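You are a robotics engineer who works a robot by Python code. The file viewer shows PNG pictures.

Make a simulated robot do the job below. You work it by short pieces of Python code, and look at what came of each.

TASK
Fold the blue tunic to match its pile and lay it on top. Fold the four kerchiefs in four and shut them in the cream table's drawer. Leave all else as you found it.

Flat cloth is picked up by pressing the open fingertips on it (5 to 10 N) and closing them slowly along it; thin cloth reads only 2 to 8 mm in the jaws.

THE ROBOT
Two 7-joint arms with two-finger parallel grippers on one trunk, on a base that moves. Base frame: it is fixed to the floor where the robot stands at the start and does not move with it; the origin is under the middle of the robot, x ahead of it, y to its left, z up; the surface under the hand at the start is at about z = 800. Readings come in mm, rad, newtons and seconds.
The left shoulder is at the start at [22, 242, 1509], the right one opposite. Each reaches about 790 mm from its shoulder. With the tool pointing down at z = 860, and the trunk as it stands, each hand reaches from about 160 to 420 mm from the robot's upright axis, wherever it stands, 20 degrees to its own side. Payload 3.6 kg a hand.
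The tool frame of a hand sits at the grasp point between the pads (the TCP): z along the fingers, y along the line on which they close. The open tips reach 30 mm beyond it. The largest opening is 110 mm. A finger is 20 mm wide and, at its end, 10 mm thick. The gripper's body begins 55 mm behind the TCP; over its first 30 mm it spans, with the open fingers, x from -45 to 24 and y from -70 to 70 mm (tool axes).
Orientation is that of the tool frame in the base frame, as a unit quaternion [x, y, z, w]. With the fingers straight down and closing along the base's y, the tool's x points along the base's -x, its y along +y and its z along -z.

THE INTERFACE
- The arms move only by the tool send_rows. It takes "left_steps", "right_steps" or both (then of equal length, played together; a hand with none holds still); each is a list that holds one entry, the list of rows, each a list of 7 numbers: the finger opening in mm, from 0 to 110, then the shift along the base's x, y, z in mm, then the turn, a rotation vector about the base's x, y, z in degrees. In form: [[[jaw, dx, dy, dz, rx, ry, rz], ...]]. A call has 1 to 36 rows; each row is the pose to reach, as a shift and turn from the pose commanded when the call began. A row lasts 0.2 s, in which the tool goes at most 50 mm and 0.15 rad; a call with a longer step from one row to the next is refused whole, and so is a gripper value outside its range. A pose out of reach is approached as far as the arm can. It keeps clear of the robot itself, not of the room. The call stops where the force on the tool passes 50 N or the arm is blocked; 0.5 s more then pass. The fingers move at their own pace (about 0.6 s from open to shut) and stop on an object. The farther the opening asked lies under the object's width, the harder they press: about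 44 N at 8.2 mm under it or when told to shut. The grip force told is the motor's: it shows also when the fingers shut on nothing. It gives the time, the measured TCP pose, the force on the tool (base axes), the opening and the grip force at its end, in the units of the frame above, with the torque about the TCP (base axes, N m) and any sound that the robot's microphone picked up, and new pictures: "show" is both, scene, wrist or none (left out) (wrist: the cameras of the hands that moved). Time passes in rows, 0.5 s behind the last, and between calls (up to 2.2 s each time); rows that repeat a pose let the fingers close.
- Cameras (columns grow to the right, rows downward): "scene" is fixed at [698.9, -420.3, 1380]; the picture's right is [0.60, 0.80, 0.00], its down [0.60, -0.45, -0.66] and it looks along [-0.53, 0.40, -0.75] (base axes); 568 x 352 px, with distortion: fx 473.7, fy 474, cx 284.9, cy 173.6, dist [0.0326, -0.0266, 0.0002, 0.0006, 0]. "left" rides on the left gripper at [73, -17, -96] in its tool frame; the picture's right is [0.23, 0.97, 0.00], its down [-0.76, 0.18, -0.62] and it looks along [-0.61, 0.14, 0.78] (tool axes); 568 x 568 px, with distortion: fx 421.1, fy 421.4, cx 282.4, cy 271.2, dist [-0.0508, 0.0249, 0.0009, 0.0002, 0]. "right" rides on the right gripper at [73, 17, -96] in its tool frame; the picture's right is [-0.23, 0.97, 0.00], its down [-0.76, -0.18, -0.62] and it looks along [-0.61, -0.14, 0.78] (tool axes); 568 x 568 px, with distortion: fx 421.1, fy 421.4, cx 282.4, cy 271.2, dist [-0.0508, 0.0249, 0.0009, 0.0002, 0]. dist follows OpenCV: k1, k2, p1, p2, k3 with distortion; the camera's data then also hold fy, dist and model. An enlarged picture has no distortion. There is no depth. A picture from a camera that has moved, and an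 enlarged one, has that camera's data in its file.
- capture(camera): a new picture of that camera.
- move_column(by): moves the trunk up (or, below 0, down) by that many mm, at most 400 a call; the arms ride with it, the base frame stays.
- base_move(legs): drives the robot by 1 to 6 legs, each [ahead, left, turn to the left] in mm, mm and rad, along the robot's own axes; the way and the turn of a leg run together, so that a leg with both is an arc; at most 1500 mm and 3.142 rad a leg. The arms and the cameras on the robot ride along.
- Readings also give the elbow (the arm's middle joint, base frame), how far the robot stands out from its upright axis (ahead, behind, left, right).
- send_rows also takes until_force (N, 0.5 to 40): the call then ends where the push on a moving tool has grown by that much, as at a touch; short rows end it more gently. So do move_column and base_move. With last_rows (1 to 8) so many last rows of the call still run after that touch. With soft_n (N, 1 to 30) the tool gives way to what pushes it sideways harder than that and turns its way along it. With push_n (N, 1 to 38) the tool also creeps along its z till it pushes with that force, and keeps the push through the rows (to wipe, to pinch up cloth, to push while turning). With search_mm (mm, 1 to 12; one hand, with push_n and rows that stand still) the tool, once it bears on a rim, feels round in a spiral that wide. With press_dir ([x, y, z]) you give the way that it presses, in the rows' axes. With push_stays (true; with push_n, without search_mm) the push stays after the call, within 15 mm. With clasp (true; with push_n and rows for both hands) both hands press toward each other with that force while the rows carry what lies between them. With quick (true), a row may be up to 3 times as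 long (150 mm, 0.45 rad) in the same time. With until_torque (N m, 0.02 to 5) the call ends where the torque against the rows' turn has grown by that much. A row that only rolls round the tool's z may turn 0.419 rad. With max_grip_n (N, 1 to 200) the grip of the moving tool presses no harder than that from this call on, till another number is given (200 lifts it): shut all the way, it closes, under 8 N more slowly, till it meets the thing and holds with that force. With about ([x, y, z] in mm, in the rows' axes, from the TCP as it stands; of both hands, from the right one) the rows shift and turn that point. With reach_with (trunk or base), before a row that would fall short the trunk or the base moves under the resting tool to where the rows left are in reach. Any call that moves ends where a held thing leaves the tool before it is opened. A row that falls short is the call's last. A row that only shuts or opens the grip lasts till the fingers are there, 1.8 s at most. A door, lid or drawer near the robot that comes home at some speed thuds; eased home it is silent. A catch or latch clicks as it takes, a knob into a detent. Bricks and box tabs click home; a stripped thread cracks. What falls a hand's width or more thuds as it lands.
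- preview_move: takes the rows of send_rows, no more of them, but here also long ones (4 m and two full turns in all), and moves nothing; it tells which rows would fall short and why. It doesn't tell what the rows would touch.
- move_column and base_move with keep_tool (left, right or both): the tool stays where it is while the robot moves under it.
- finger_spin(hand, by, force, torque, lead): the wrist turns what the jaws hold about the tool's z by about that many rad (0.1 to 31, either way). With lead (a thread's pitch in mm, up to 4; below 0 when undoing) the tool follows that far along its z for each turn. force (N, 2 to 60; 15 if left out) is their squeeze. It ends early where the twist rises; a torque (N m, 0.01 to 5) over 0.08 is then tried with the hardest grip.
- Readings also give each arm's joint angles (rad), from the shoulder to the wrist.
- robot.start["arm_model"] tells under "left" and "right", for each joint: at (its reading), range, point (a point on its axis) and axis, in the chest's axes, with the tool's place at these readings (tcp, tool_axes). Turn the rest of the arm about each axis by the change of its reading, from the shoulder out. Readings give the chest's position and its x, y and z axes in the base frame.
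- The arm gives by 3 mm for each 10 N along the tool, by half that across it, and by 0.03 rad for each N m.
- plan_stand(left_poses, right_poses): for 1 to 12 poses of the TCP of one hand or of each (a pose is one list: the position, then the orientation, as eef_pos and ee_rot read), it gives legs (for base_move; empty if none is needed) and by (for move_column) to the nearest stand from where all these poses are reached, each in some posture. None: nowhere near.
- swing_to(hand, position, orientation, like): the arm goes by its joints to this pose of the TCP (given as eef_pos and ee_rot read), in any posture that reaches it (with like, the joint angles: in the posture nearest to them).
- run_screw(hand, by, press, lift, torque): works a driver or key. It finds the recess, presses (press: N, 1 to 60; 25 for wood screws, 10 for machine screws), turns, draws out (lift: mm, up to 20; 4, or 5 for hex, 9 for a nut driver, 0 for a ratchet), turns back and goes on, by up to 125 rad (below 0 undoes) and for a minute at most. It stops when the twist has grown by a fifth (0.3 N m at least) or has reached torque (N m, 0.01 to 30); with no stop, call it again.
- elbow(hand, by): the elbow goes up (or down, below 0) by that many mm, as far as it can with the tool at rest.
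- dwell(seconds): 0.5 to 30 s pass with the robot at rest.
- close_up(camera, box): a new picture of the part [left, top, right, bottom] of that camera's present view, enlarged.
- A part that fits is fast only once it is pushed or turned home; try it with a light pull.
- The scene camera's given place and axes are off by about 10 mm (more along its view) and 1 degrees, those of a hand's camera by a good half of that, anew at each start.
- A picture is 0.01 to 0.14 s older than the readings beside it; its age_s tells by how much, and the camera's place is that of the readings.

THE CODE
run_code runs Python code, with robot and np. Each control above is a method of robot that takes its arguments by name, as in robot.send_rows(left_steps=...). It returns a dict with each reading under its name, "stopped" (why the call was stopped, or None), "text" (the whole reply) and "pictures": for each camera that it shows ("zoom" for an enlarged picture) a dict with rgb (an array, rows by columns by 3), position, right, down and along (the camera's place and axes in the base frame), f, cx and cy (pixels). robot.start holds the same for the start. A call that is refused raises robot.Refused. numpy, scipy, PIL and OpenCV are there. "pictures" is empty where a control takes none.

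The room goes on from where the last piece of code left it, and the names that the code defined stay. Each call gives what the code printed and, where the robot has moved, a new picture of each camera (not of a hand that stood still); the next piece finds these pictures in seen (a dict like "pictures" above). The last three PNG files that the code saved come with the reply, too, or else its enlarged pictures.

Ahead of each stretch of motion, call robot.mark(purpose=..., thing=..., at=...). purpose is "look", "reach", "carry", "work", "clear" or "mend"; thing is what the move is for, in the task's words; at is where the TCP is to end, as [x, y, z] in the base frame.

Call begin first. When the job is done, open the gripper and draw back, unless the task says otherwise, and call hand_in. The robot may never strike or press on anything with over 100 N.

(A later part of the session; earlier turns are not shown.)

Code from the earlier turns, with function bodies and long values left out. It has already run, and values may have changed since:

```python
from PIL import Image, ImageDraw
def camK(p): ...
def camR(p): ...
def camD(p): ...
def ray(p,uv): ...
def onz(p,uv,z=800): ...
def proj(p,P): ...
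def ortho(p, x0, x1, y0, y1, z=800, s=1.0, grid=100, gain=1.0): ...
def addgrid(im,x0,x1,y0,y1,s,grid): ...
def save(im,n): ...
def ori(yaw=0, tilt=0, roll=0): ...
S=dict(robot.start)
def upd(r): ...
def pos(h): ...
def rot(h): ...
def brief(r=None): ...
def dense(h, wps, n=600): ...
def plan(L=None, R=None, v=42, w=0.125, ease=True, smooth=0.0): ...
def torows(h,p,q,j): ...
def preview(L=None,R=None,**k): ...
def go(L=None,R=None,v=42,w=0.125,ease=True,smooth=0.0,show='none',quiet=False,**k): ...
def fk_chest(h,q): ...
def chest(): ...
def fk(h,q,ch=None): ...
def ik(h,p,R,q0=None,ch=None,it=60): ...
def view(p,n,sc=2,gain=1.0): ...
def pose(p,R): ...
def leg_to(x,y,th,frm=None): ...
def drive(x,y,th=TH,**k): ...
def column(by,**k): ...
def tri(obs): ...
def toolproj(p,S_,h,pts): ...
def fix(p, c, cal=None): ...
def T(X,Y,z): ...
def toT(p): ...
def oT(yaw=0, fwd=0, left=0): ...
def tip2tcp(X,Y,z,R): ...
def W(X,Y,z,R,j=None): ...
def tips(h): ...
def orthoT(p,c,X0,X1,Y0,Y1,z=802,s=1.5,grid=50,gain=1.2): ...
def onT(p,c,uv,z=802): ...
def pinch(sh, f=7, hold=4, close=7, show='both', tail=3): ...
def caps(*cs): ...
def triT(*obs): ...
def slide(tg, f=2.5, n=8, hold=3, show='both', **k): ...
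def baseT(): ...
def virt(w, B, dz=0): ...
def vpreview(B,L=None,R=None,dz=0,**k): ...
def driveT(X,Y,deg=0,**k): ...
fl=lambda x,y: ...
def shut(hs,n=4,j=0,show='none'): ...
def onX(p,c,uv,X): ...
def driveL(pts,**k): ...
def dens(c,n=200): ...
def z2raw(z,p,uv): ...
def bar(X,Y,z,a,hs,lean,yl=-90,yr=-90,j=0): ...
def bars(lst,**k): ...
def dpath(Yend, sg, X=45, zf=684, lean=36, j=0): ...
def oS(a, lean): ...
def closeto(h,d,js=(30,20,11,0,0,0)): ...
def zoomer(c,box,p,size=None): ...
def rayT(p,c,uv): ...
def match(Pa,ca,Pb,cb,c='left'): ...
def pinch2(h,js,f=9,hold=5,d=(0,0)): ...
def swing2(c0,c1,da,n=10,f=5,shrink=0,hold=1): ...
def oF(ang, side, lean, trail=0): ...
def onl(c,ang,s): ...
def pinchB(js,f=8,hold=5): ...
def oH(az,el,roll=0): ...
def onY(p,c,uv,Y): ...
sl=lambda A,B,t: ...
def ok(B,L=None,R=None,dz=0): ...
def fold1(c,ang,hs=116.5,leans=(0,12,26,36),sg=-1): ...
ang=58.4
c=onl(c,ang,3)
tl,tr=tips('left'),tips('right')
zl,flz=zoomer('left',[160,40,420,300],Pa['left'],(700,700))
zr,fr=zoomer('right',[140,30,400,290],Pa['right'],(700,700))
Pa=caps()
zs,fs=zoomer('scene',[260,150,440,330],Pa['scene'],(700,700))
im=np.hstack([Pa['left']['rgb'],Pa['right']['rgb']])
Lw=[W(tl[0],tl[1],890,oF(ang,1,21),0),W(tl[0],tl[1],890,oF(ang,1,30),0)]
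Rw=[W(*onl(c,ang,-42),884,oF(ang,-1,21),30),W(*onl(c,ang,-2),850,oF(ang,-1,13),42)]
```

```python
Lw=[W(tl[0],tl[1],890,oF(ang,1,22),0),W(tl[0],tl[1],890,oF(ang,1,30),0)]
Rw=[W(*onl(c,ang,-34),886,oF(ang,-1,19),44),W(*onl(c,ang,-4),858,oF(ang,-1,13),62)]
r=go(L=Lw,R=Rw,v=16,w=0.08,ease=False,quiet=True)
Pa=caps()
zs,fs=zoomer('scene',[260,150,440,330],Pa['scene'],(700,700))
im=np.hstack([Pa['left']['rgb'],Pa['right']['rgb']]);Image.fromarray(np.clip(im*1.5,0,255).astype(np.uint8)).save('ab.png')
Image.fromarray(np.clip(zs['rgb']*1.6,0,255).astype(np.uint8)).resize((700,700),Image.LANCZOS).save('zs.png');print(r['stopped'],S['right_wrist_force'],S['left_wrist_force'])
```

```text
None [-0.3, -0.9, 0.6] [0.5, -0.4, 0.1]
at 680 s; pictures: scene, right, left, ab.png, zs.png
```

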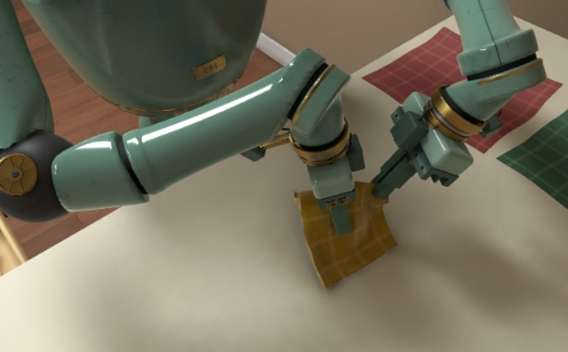

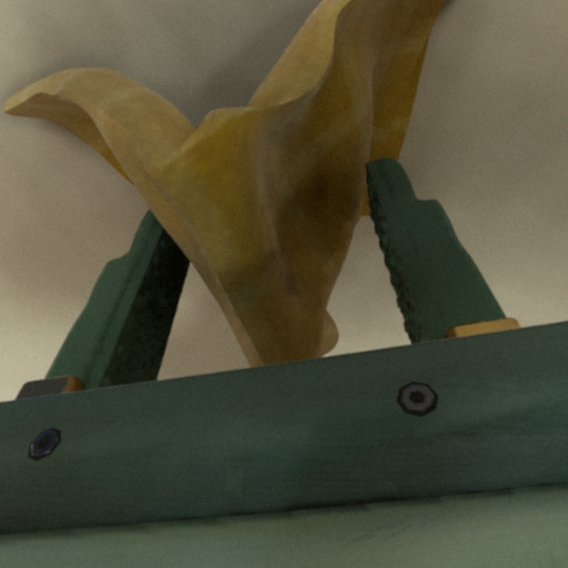

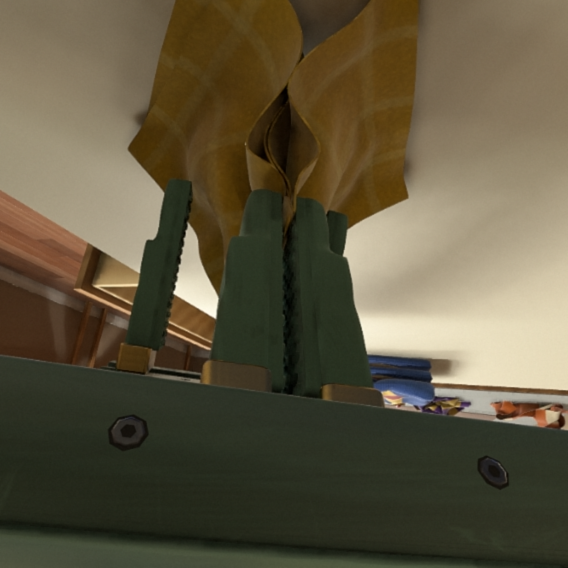

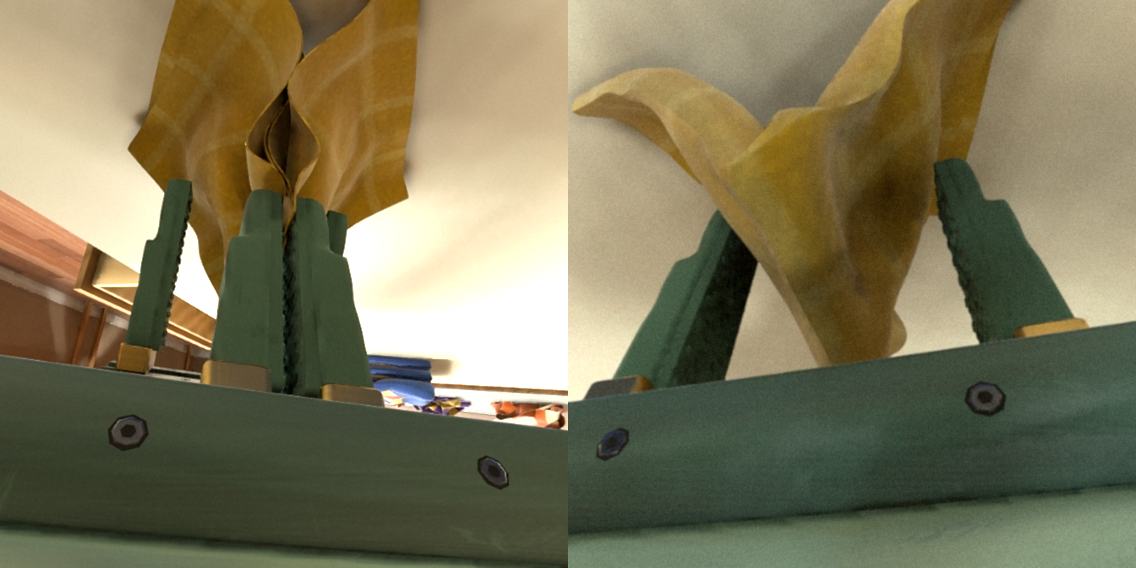

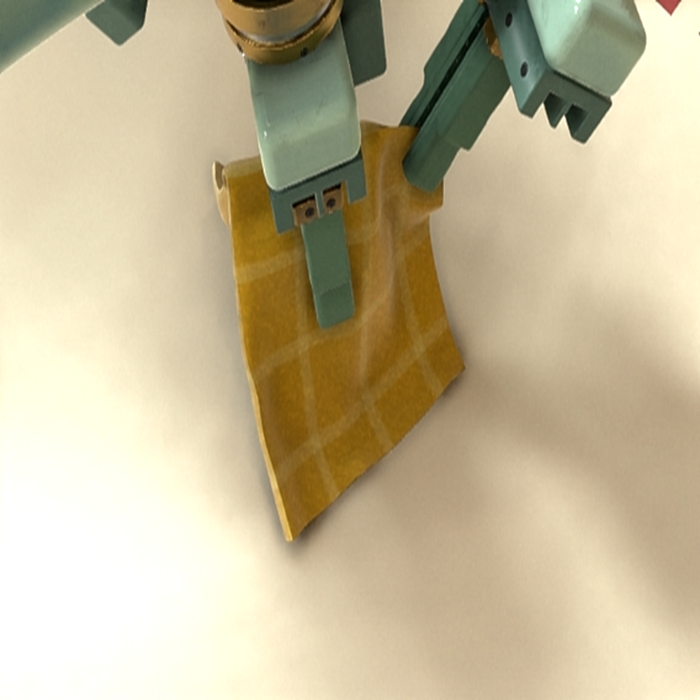

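```python
r=closeto('right',[0,0,0],js=(52,42,32,21,11,0,0,0))
Pa=caps()
zs,fs=zoomer('scene',[260,150,440,330],Pa['scene'],(700,700))
im=np.hstack([Pa['left']['rgb'],Pa['right']['rgb']]);Image.fromarray(np.clip(im*1.5,0,255).astype(np.uint8)).save('ab.png')
Image.fromarray(np.clip(zs['rgb']*1.6,0,255).astype(np.uint8)).resize((700,700),Image.LANCZOS).save('zs.png')
```

```text
2.9 12.3 [-0.7, -0.8, 0.5] [ 417.  -144.7  858. ]
at 688 s; pictures: scene, right, ab.png, zs.png
```

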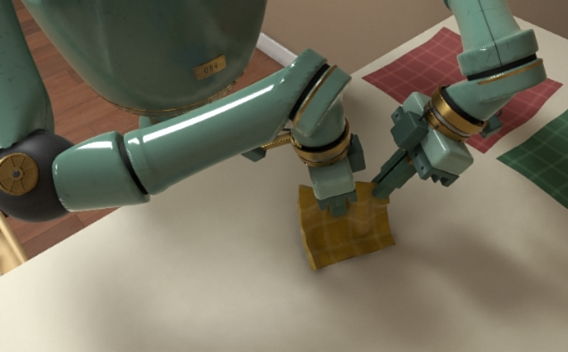

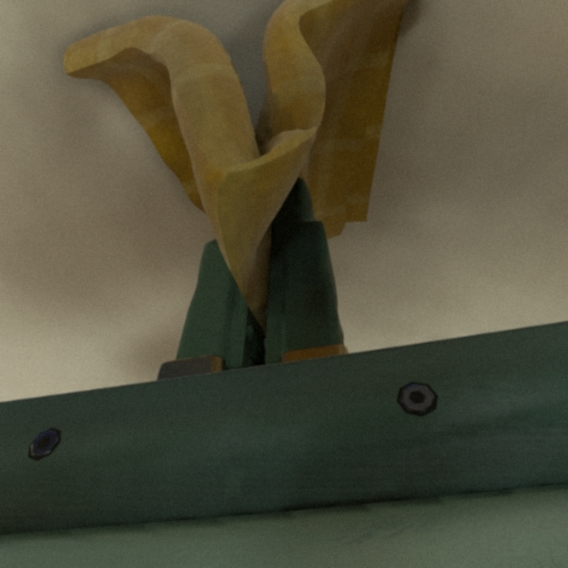

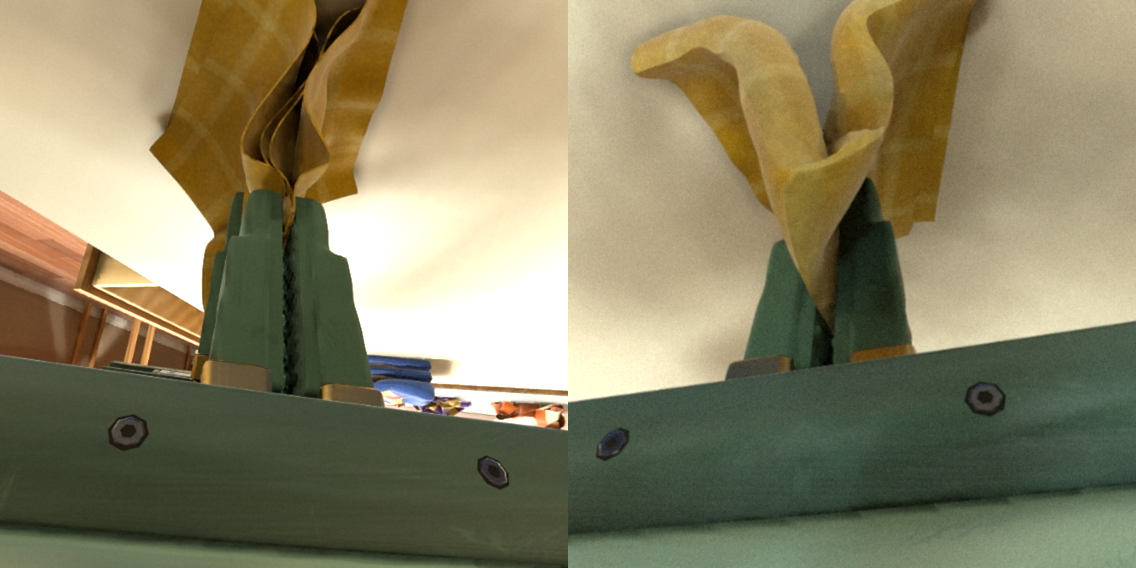

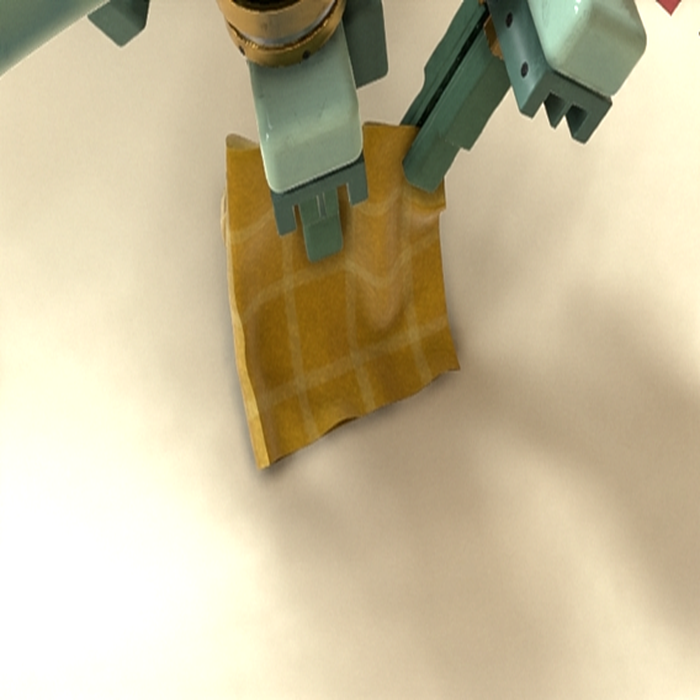

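```python
robot.mark(purpose='clear',thing='yellow kerchief',at=[float(x) for x in T(480,-30,975)])
r=go(L=[W(*onl(c,ang,49),892,oF(ang,1,30),22),W(*onl(c,ang,85),915,oF(ang,1,32),26),W(*onl(c,ang,140),950,oF(ang,1,32),36)],v=24,quiet=True,smooth=0.5)
robot.mark(purpose='carry',thing='yellow kerchief',at=[float(x) for x in T(45,-800,720)])
r=go(R=[W(*onl(c,ang,-8),905,oF(ang,-1,12),0),W(*onl(c,ang,-30),935,oT(52,8,8),0)],v=24,smooth=0.5)
Pa=caps()
zs,fs=zoomer('scene',[230,120,410,300],Pa['scene'],(700,700))
im=np.hstack([Pa['left']['rgb'],Pa['right']['rgb']]);Image.fromarray(np.clip(im*1.5,0,255).astype(np.uint8)).save('ab.png')
Image.fromarray(np.clip(zs['rgb']*1.6,0,255).astype(np.uint8)).resize((700,700),Image.LANCZOS).save('zs.png')
```

```text
t 691.0 stopped: None
  left [499.2, 21.3, 975.2] zxy [-118.1   -0.1  -32.4] open 36.8 F [0.5, -0.3, 0.4] q [1.312, 0.461, -1.101, 1.159, 2.379, -2.023, -0.801]
  right [407.7, -147.6, 964.3] zxy [ 55.   -1.5 -11.4] open 2.9 F [-0.3, -0.2, 0.3] q [1.201, 0.361, -1.208, 1.902, 1.775, -2.105, 1.187]
  base [-30.5, -147.5, 0.066] chest [13.8, -140.7, 1213.9] col [-327.0, 436.0]
  | right joints allow a turn about the tool's z of: [1.92, -4.363]
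at 691 s; pictures: scene, right, left, ab.png, zs.png
```

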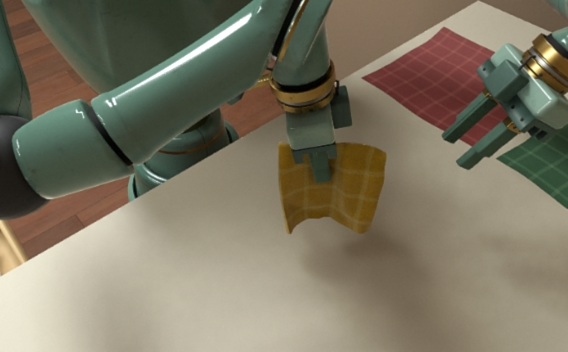

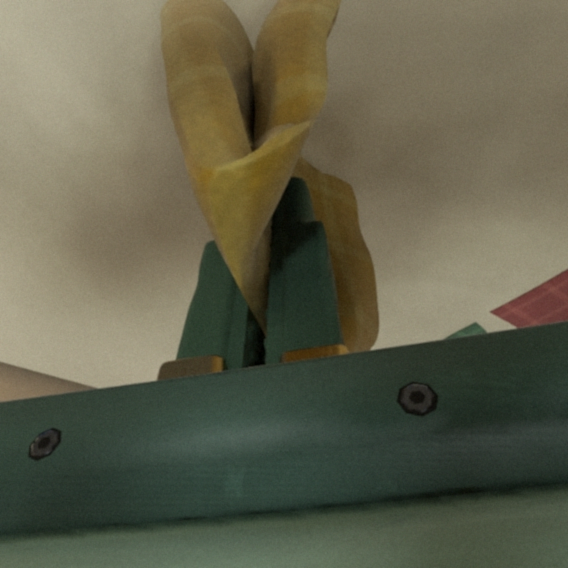

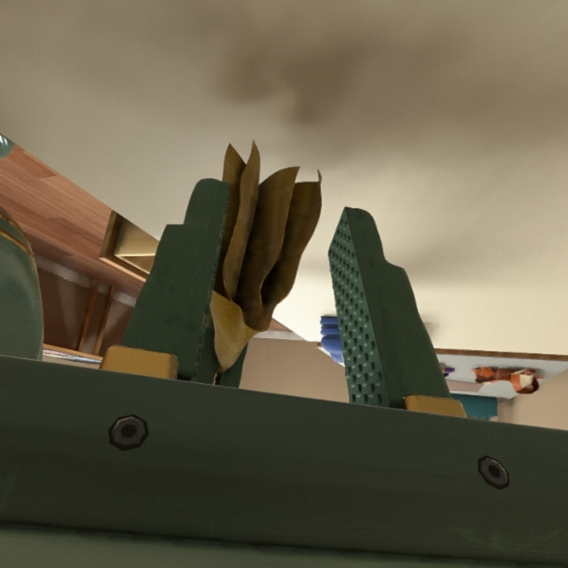

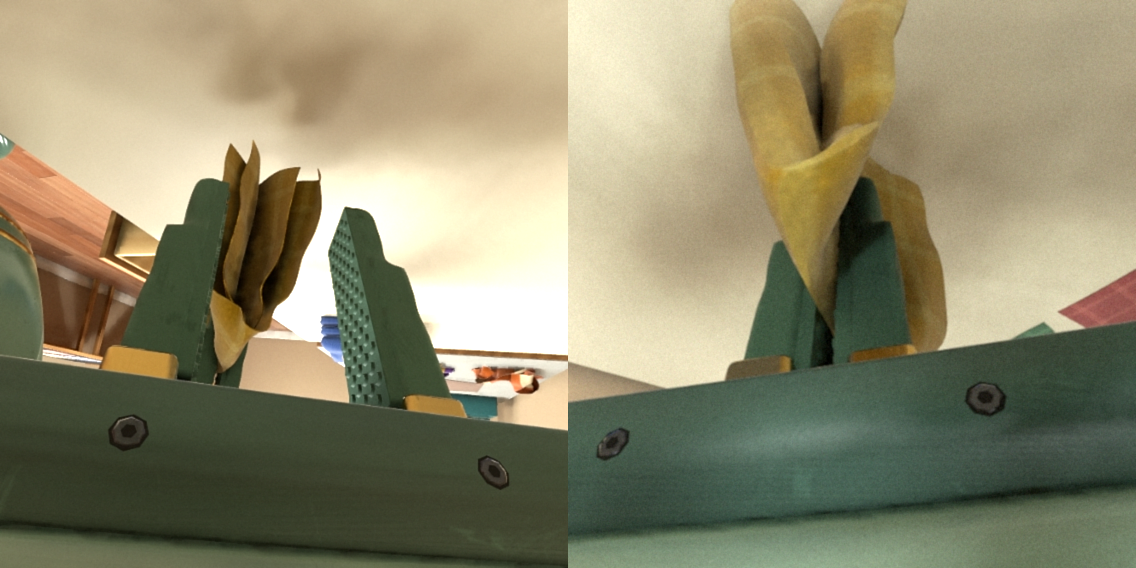

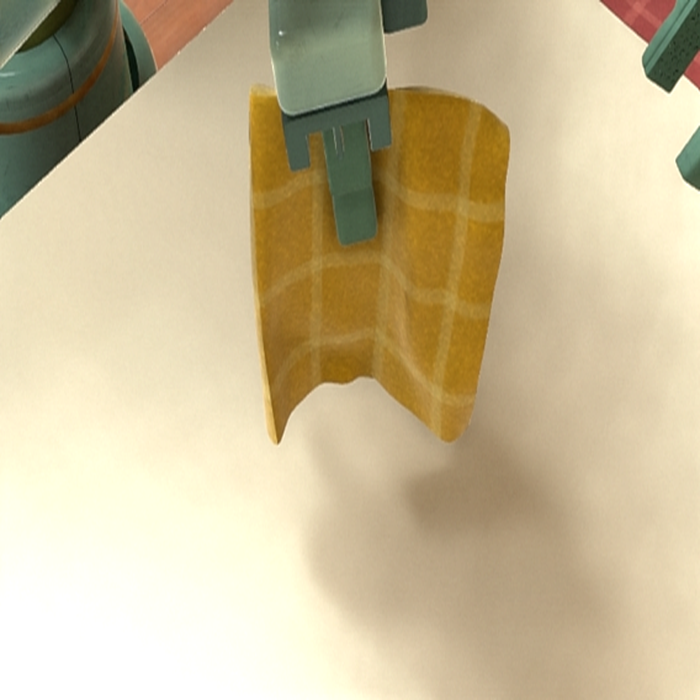

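```python
def farpath(dz=0,X=45):
    A=[W(330,-330,940,oT(30,0,5),0),W(200,-580,925,oT(8,0,-5),0),W(80,-830,895,oT(0,0,-26),0),W(X+1,-975,865,oT(0,0,-37),0),W(X+1,-992,812,oT(0,0,-38),0)]
    Bq=[W(X,-930,795,oT(0,0,-38),0),W(X,-892,765,oT(0,0,-38),0),W(X,-857,722+dz,oT(0,0,-38),0),W(X,-820,697+dz,oT(0,0,-38),0)]
    return A,Bq
A_,B_=farpath()
pv=preview(R=A_+B_)
if 'every row' in pv['text']:
    r=go(R=A_,smooth=0.8)
    Pa=caps('right');view(Pa['right'],'r.png',2,1.2)
```

```text
29 rows: every row is in reach
t 697.4 stopped: None
  left [499.0, 21.1, 975.7] zxy [-118.1   -0.1  -32.3] open 36.8 F [0.4, -0.5, 0.2] q [1.314, 0.461, -1.101, 1.161, 2.381, -2.023, -0.799]
  right [103.5, -968.7, 836.2] zxy [  3.1 -37.8  -0. ] open 2.9 F [-0.1, -0.7, -0.3] q [1.18, 1.778, -2.264, 1.225, 0.866, -0.346, 0.567]
  base [-30.5, -147.5, 0.066] chest [13.7, -140.9, 1213.5] col [-327.0, 436.0]
  | right joints allow a turn about the tool's z of: [3.84, -5.76]
at 697 s; pictures: scene, right, r.png
```

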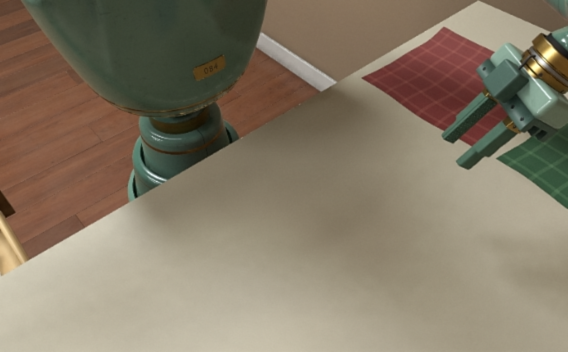

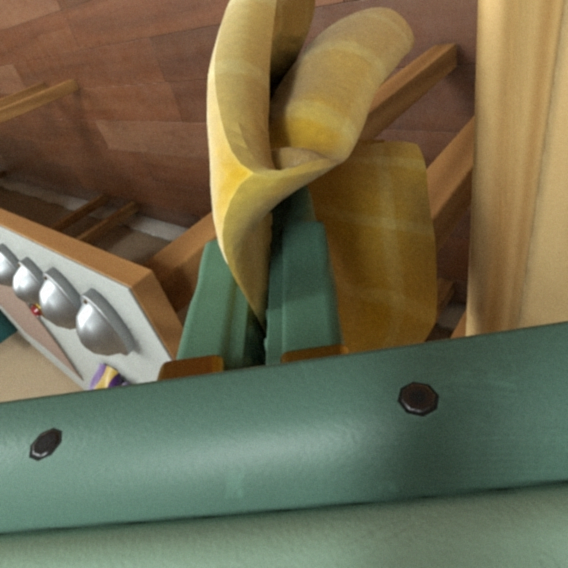

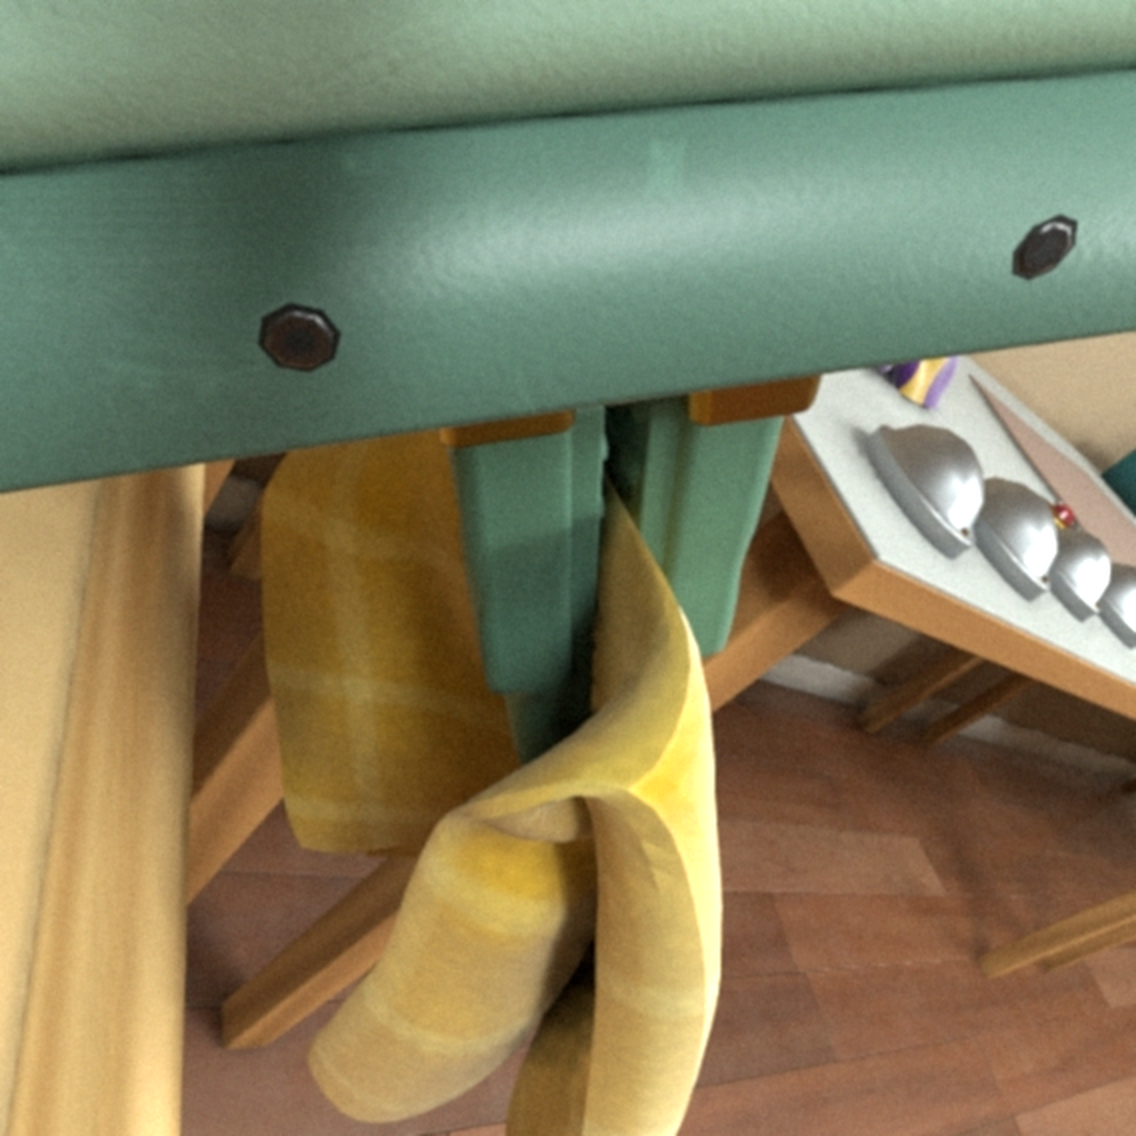

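```python
r=go(R=B_[:2],v=22,smooth=0.6,quiet=True)
p1=caps('right')['right'];view(p1,'r1.png',1,1.2)
r=go(R=B_[2:],v=22,smooth=0.6)
p2=caps('right')['right'];view(p2,'r2.png',2,1.2)
```

```text
t 701.5 stopped: None
  left [499.2, 20.9, 975.4] zxy [-118.1   -0.1  -32.4] open 36.8 F [0.7, -0.3, 0.3] q [1.312, 0.459, -1.101, 1.157, 2.379, -2.023, -0.801]
  right [92.3, -796.9, 720.8] zxy [  3.9 -38.2   0.4] open 2.9 F [-0.3, -0.4, 0.5] q [0.85, 1.471, -2.302, 1.625, 0.302, -0.929, 1.824]
  base [-30.5, -147.5, 0.066] chest [13.5, -141.3, 1214.6] col [-327.0, 436.0]
  | right joints allow a turn about the tool's z of: [1.222, -4.887]
at 702 s; pictures: scene, right, r1.png, r2.png
```

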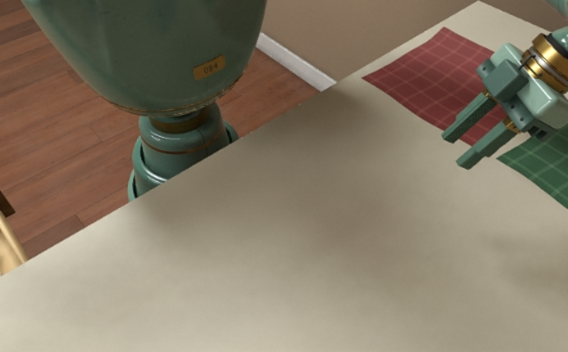

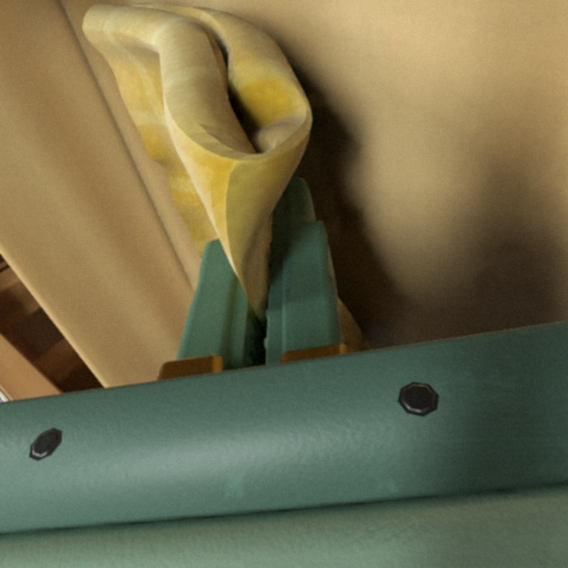

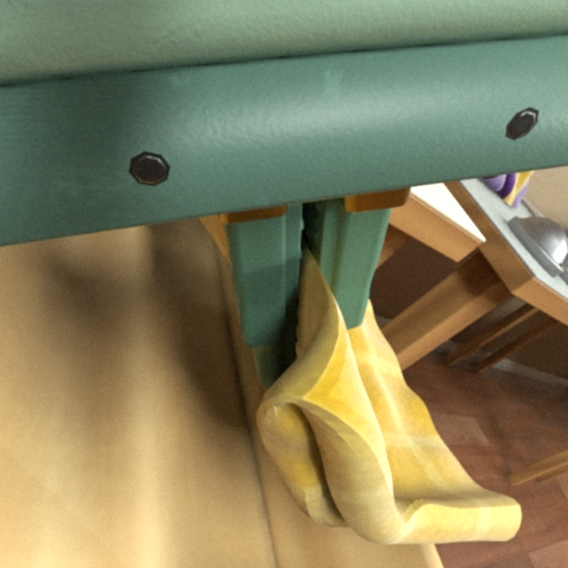

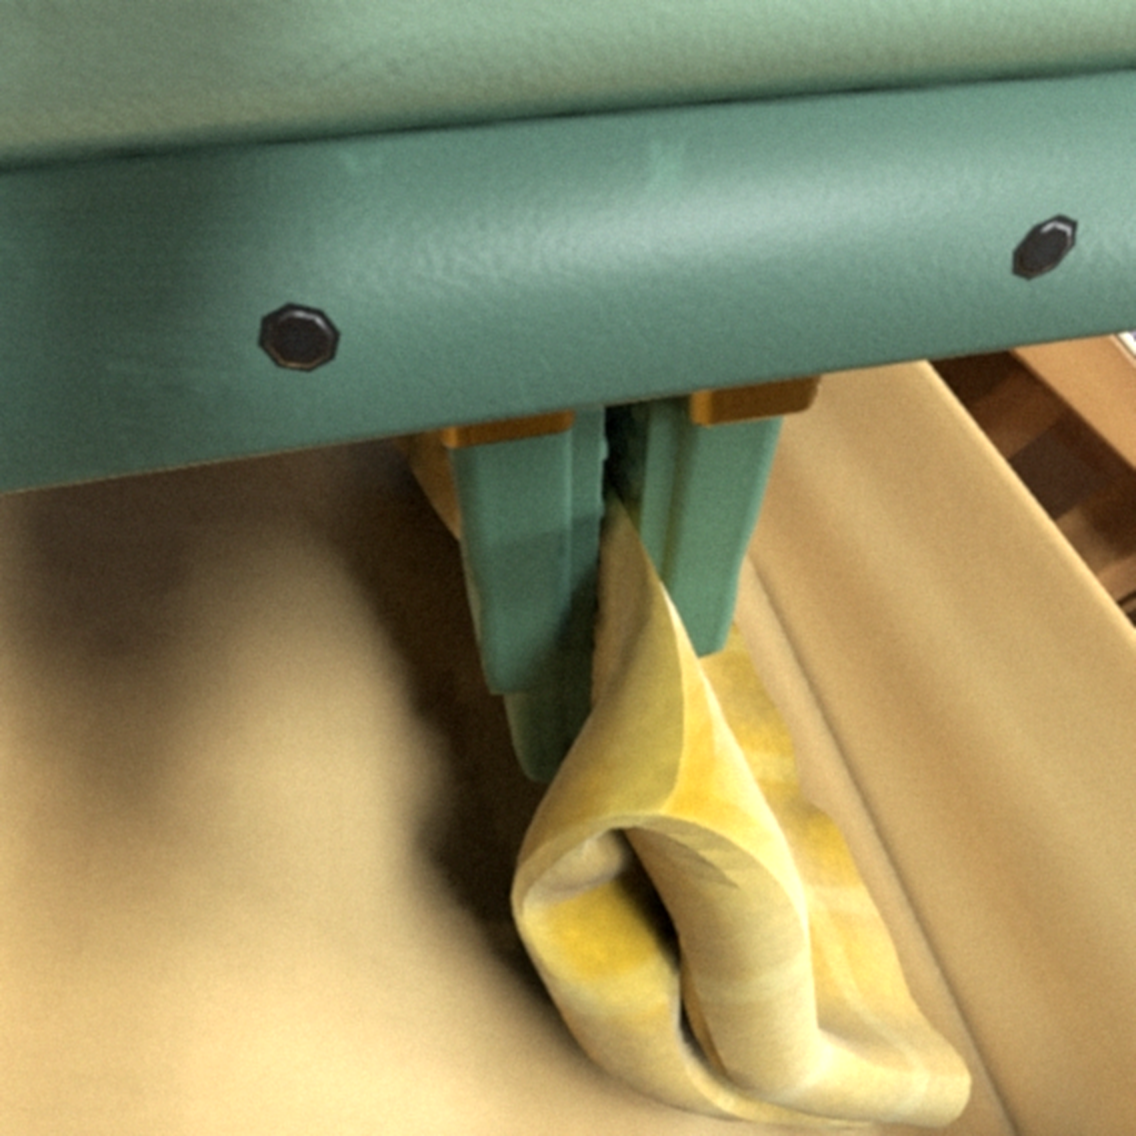

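```python
robot.mark(purpose='clear',thing='yellow kerchief',at=[float(x) for x in T(30,-770,860)])
Rf=oT(0,0,-38)
r=shut(['right'],n=2,j=16)
Rw=[W(45,-790,702,Rf,16),W(45,-753,708,Rf,16),W(42,-752,765,oT(0,0,-32),30),W(20,-790,830,oT(0,-6,-14),70)]
pv=preview(R=Rw)
r=go(R=Rw,v=24,smooth=0.4)
p=caps('right')['right'];view(p,'r.png',2,1.1)
Image.fromarray(orthoT(p,'right',-80,170,-950,-670,z=686,s=3.5,grid=50,gain=1.1)).save('o.png')
```

```text
open [15.7] grip [0.0] None
7 rows: every row is in reach
t 704.8 stopped: None
  left [498.9, 20.9, 975.6] zxy [-118.1   -0.1  -32.3] open 36.8 F [0.7, -0.3, 0.4] q [1.309, 0.459, -1.094, 1.159, 2.377, -2.026, -0.798]
  right [70.2, -779.7, 859.6] zxy [  3.3 -14.1   5.8] open 69.9 F [-0.6, -0.7, 0.5] q [0.274, 2.033, -1.595, 1.922, 1.094, -0.307, 0.609]
  base [-30.5, -147.5, 0.066] chest [13.2, -141.3, 1214.5] col [-327.0, 436.0]
  | right joints allow a turn about the tool's z of: [2.618, -6.283]
at 705 s; pictures: scene, right, r.png, o.png
```

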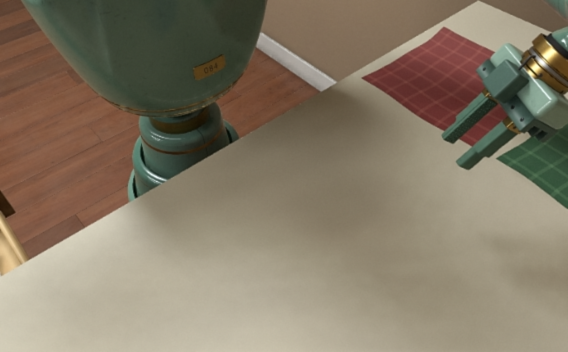

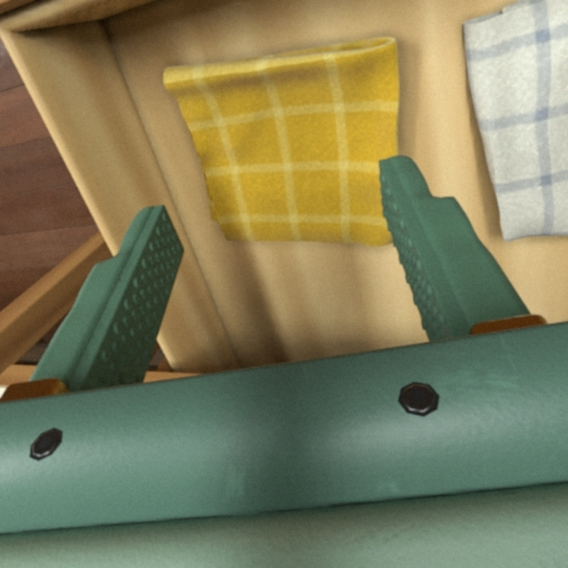

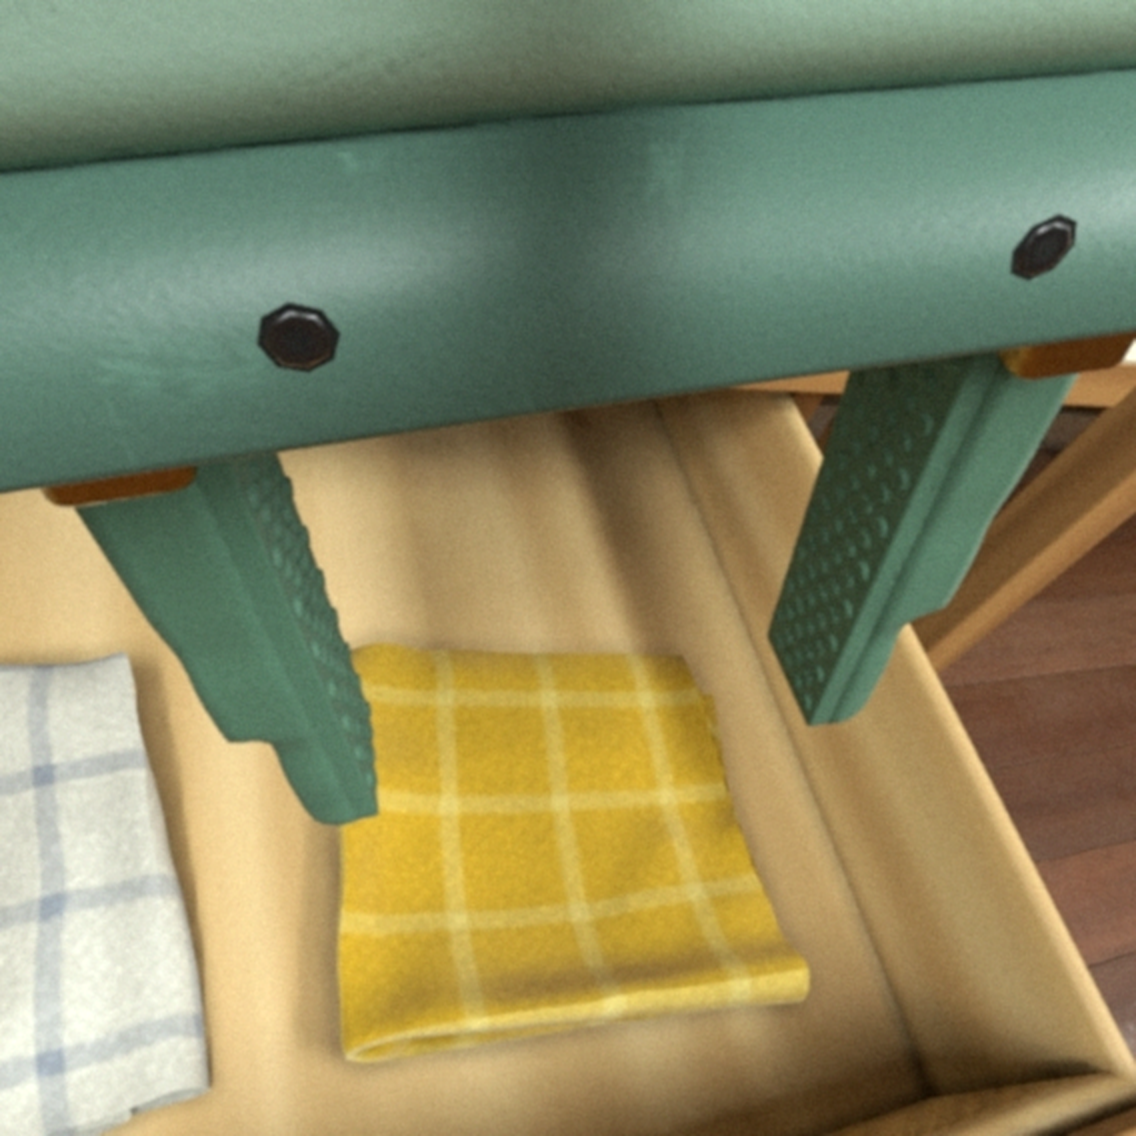

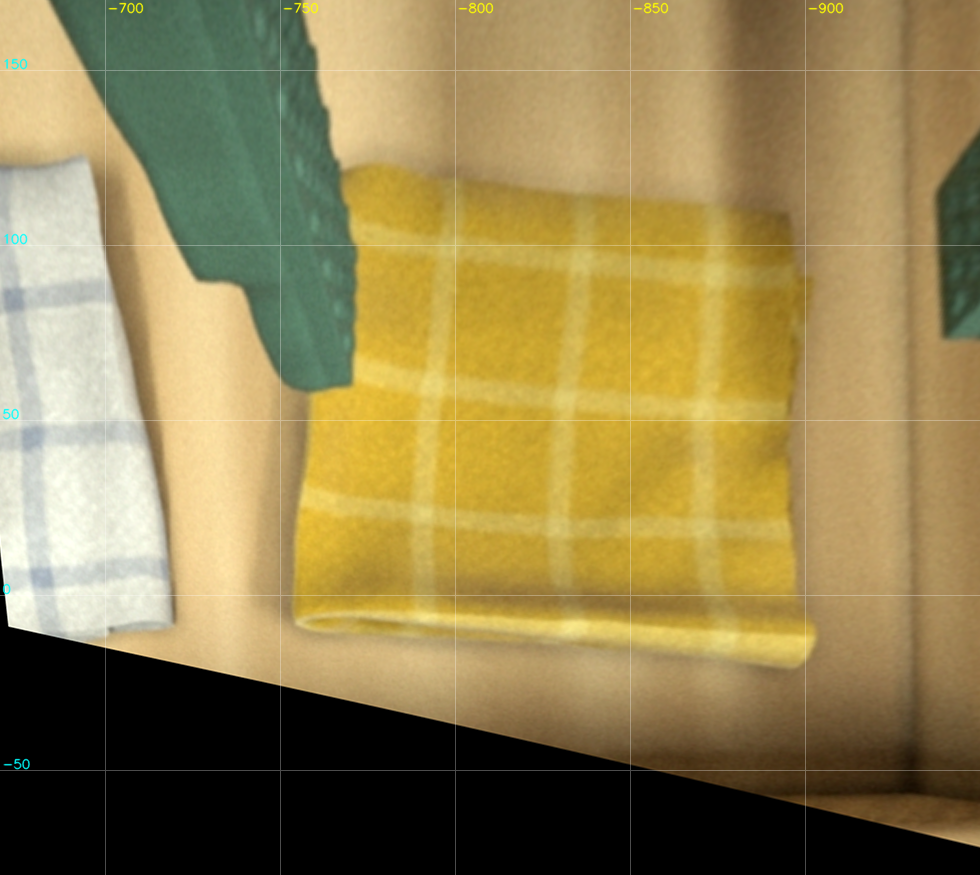

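```python
S_=caps('scene')['scene']
Image.fromarray(orthoT(S_,'scene',130,700,100,520,z=802,s=1.9,grid=50,gain=1.3)).save('o.png')
K=onT(S_,'scene',np.array([[361.5,77.7],[444.3,26.7],[563,84],[484.5,153]]),802);print(K,K.mean(0));print(S['stands out'],S['left_elbow'])
```

```text
[[182.6 161.7 802. ]
 [177.  439.4 802. ]
 [458.3 440.9 802. ]
 [466.8 164.1 802. ]] [321.18 301.52 802.  ]
[650.0, 320.0, 430.0, 690.0] [286.0, 232.9, 1115.0]
at 705 s; pictures: o.png
```

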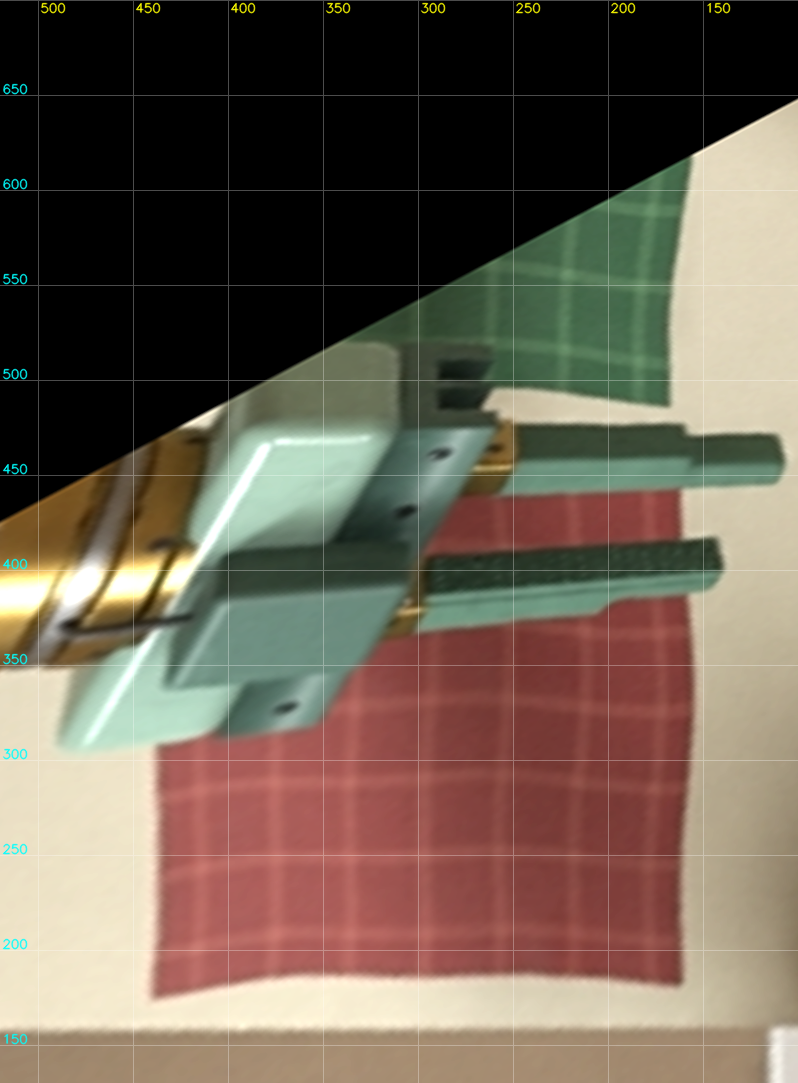

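```python
B3=(-60,150,0)
wl=virt(W(320,418,885,oT(-90,0,0),36),B3);wr=virt(W(325,177,930,oT(90,0,0),36),B3)
Rw=[W(110,-760,915,oT(5,0,-5),50),W(290,-560,965,oT(25,0,0),36)];Lw=[W(430,50,925,oT(-108,0,-16),36),wl]
pv=preview(L=Lw,R=Rw)
robot.mark(purpose='reach',thing='red kerchief',at=[float(x) for x in T(325,177,835)])
if 'every row' in pv['text']:
    r=go(L=Lw,R=Rw,smooth=1.0)
```

```text
11 rows: every row is in reach
t 707.5 stopped: None
  left [331.5, 144.7, 914.8] zxy [-86.4   0.1   0.2] open 36.8 F [0.3, -0.2, 0.0] q [1.121, 1.075, -1.278, 2.168, 1.82, -1.868, 0.084]
  right [322.0, -541.3, 995.0] zxy [28.2  0.3  0.2] open 37.1 F [-0.5, -0.3, 0.2] q [-0.141, 2.302, -0.314, 2.218, 2.157, -0.819, 0.232]
  base [-30.5, -147.5, 0.066] chest [13.5, -141.3, 1213.6] col [-327.0, 436.0]
  | left joints allow a turn about the tool's z of: [3.142, -2.967]
  | right joints allow a turn about the tool's z of: [3.142, -3.665]
at 708 s; pictures: scene, right, left
```

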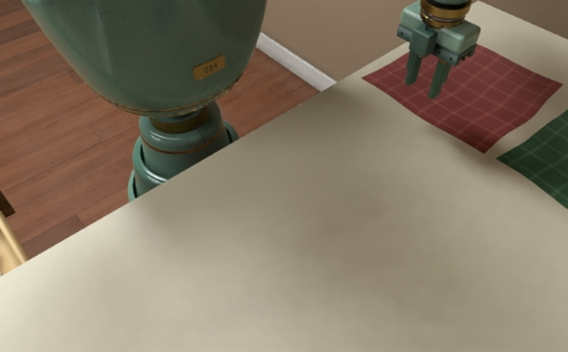

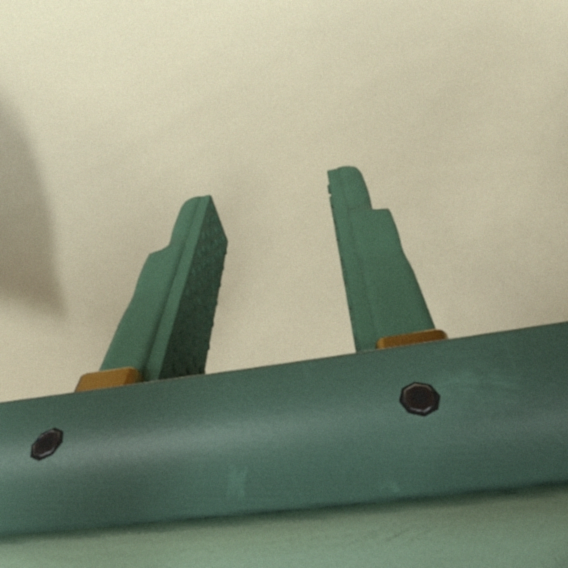

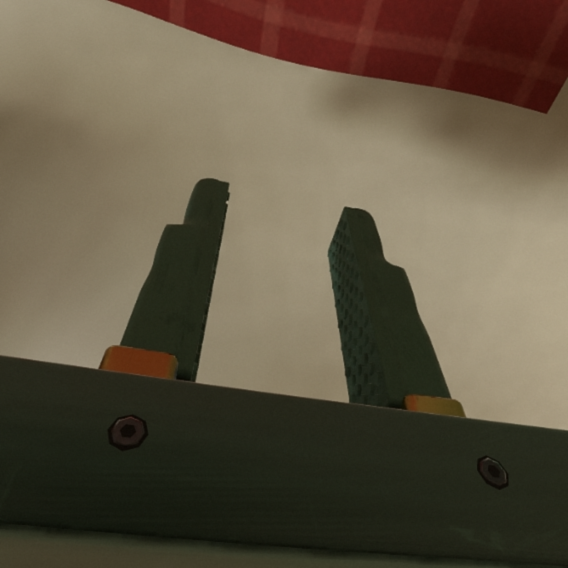

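```python
S_=caps('scene')['scene']
print(onT(S_,'scene',np.array([[258,48],[318,90]]),0),S['stands out'],toT(S['left_elbow']))
q,e1,e2=ik('right',wr[0],wr[1],[1.3,0.4,-1.3,1.9,1.8,-2.0,0.3]);print(q.round(2),e1)
try:
    r=upd(robot.swing_to(hand='right',position=[float(x) for x in wr[0]],orientation=[float(x) for x in wr[1].as_quat()],like=[float(x) for x in q]));brief(r)
except robot.Refused as e: print('refused',e)
print(S['stands out'])
```

```text
[[-1016.7   796.4     0. ]
 [ -563.6   792.7     0. ]] [440.0, 320.0, 570.0, 560.0] [ 173.6  361.4 1124. ]
[ 1.41  0.16 -1.48  1.79  2.01 -2.06  0.72] 0.044479954372570595
t 711.4 stopped: None
  left [331.4, 144.7, 914.9] zxy [-86.5   0.1   0.1] open 36.8 F [0.5, -0.3, 0.3] q [1.117, 1.073, -1.278, 2.166, 1.817, -1.866, 0.082]
  right [352.1, -95.2, 960.3] zxy [93.9 -0.1  0.2] open 37.1 F [0.0, -0.6, 0.8] q [1.442, 0.161, -1.506, 1.787, 2.004, -2.025, 0.707]
  base [-30.5, -147.5, 0.066] chest [13.5, -140.9, 1214.6] col [-327.0, 436.0]
[450.0, 320.0, 570.0, 310.0]
at 711 s; pictures: scene, right
```

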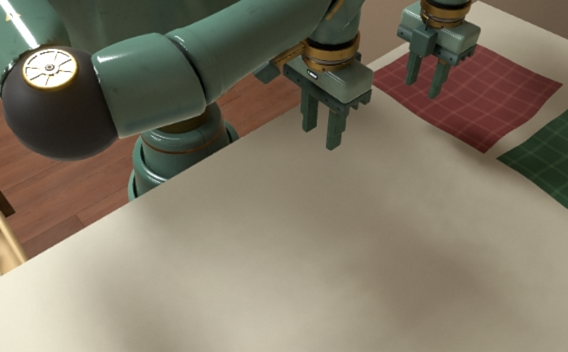

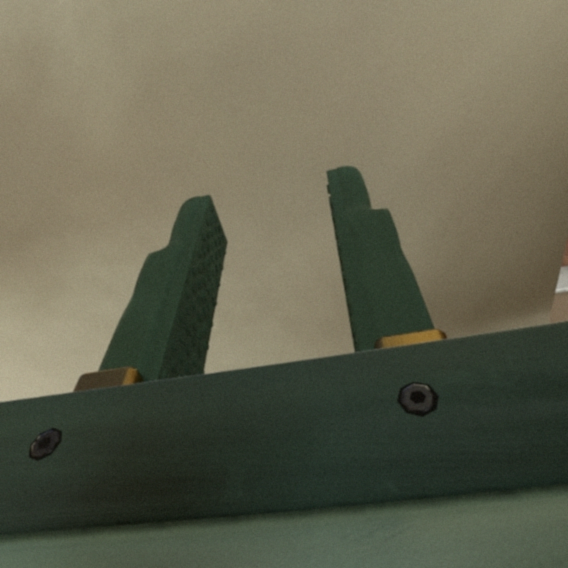

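```python
B3=(-60,100,0)
r=driveT(*B3)
Lw=[W(320,420,862,oT(-90,0,0),36)];Rw=[W(325,175,862,oT(90,0,0),36)]
pv=preview(L=Lw,R=Rw)
if 'every row' in pv['text']:
    r=go(L=Lw,R=Rw);print(S['stands out'],toT(S['left_elbow']))
    Pa=caps()
    a=orthoT(Pa['left'],'left',150,500,320,480,z=802,s=2.8,grid=50,gain=1.6)
    b=orthoT(Pa['right'],'right',150,500,120,280,z=802,s=2.8,grid=50,gain=1.6)
    Image.fromarray(np.hstack([a,b])).save('o.png')
```

```text
t 713.8 stopped: None
  left [299.6, 386.7, 914.6] zxy [-86.9   0.    0.2] open 36.8 F [0.5, -0.1, 0.3] q [1.117, 1.073, -1.278, 2.166, 1.817, -1.866, 0.082]
  right [318.1, 146.4, 960.0] zxy [93.4  0.   0.2] open 37.1 F [-0.1, -0.2, 0.6] q [1.44, 0.162, -1.506, 1.787, 2.004, -2.023, 0.707]
  base [-64.0, 102.5, 0.057] chest [-20.3, 103.3, 1214.6] col [-328.0, 435.0]
2 rows: every row is in reach
t 714.7 stopped: None
  left [294.3, 437.4, 892.4] zxy [-86.9  -0.2   0. ] open 36.8 F [0.5, -0.3, 0.2] q [1.019, 1.199, -1.241, 2.112, 1.738, -1.721, -0.145]
  right [313.6, 193.7, 891.8] zxy [93.3  0.1  0.2] open 37.1 F [-0.5, -0.5, 0.6] q [1.29, 0.003, -1.552, 1.562, 1.796, -1.936, 0.606]
  base [-64.0, 102.5, 0.055] chest [-20.5, 102.7, 1214.5] col [-328.0, 435.0]
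  | left joints allow a turn about the tool's z of: [2.793, -3.142]
  | right joints allow a turn about the tool's z of: [2.443, -3.665]
[440.0, 320.0, 590.0, 300.0] [ 122.3  624.9 1133. ]
at 715 s; pictures: scene, right, left, o.png
```

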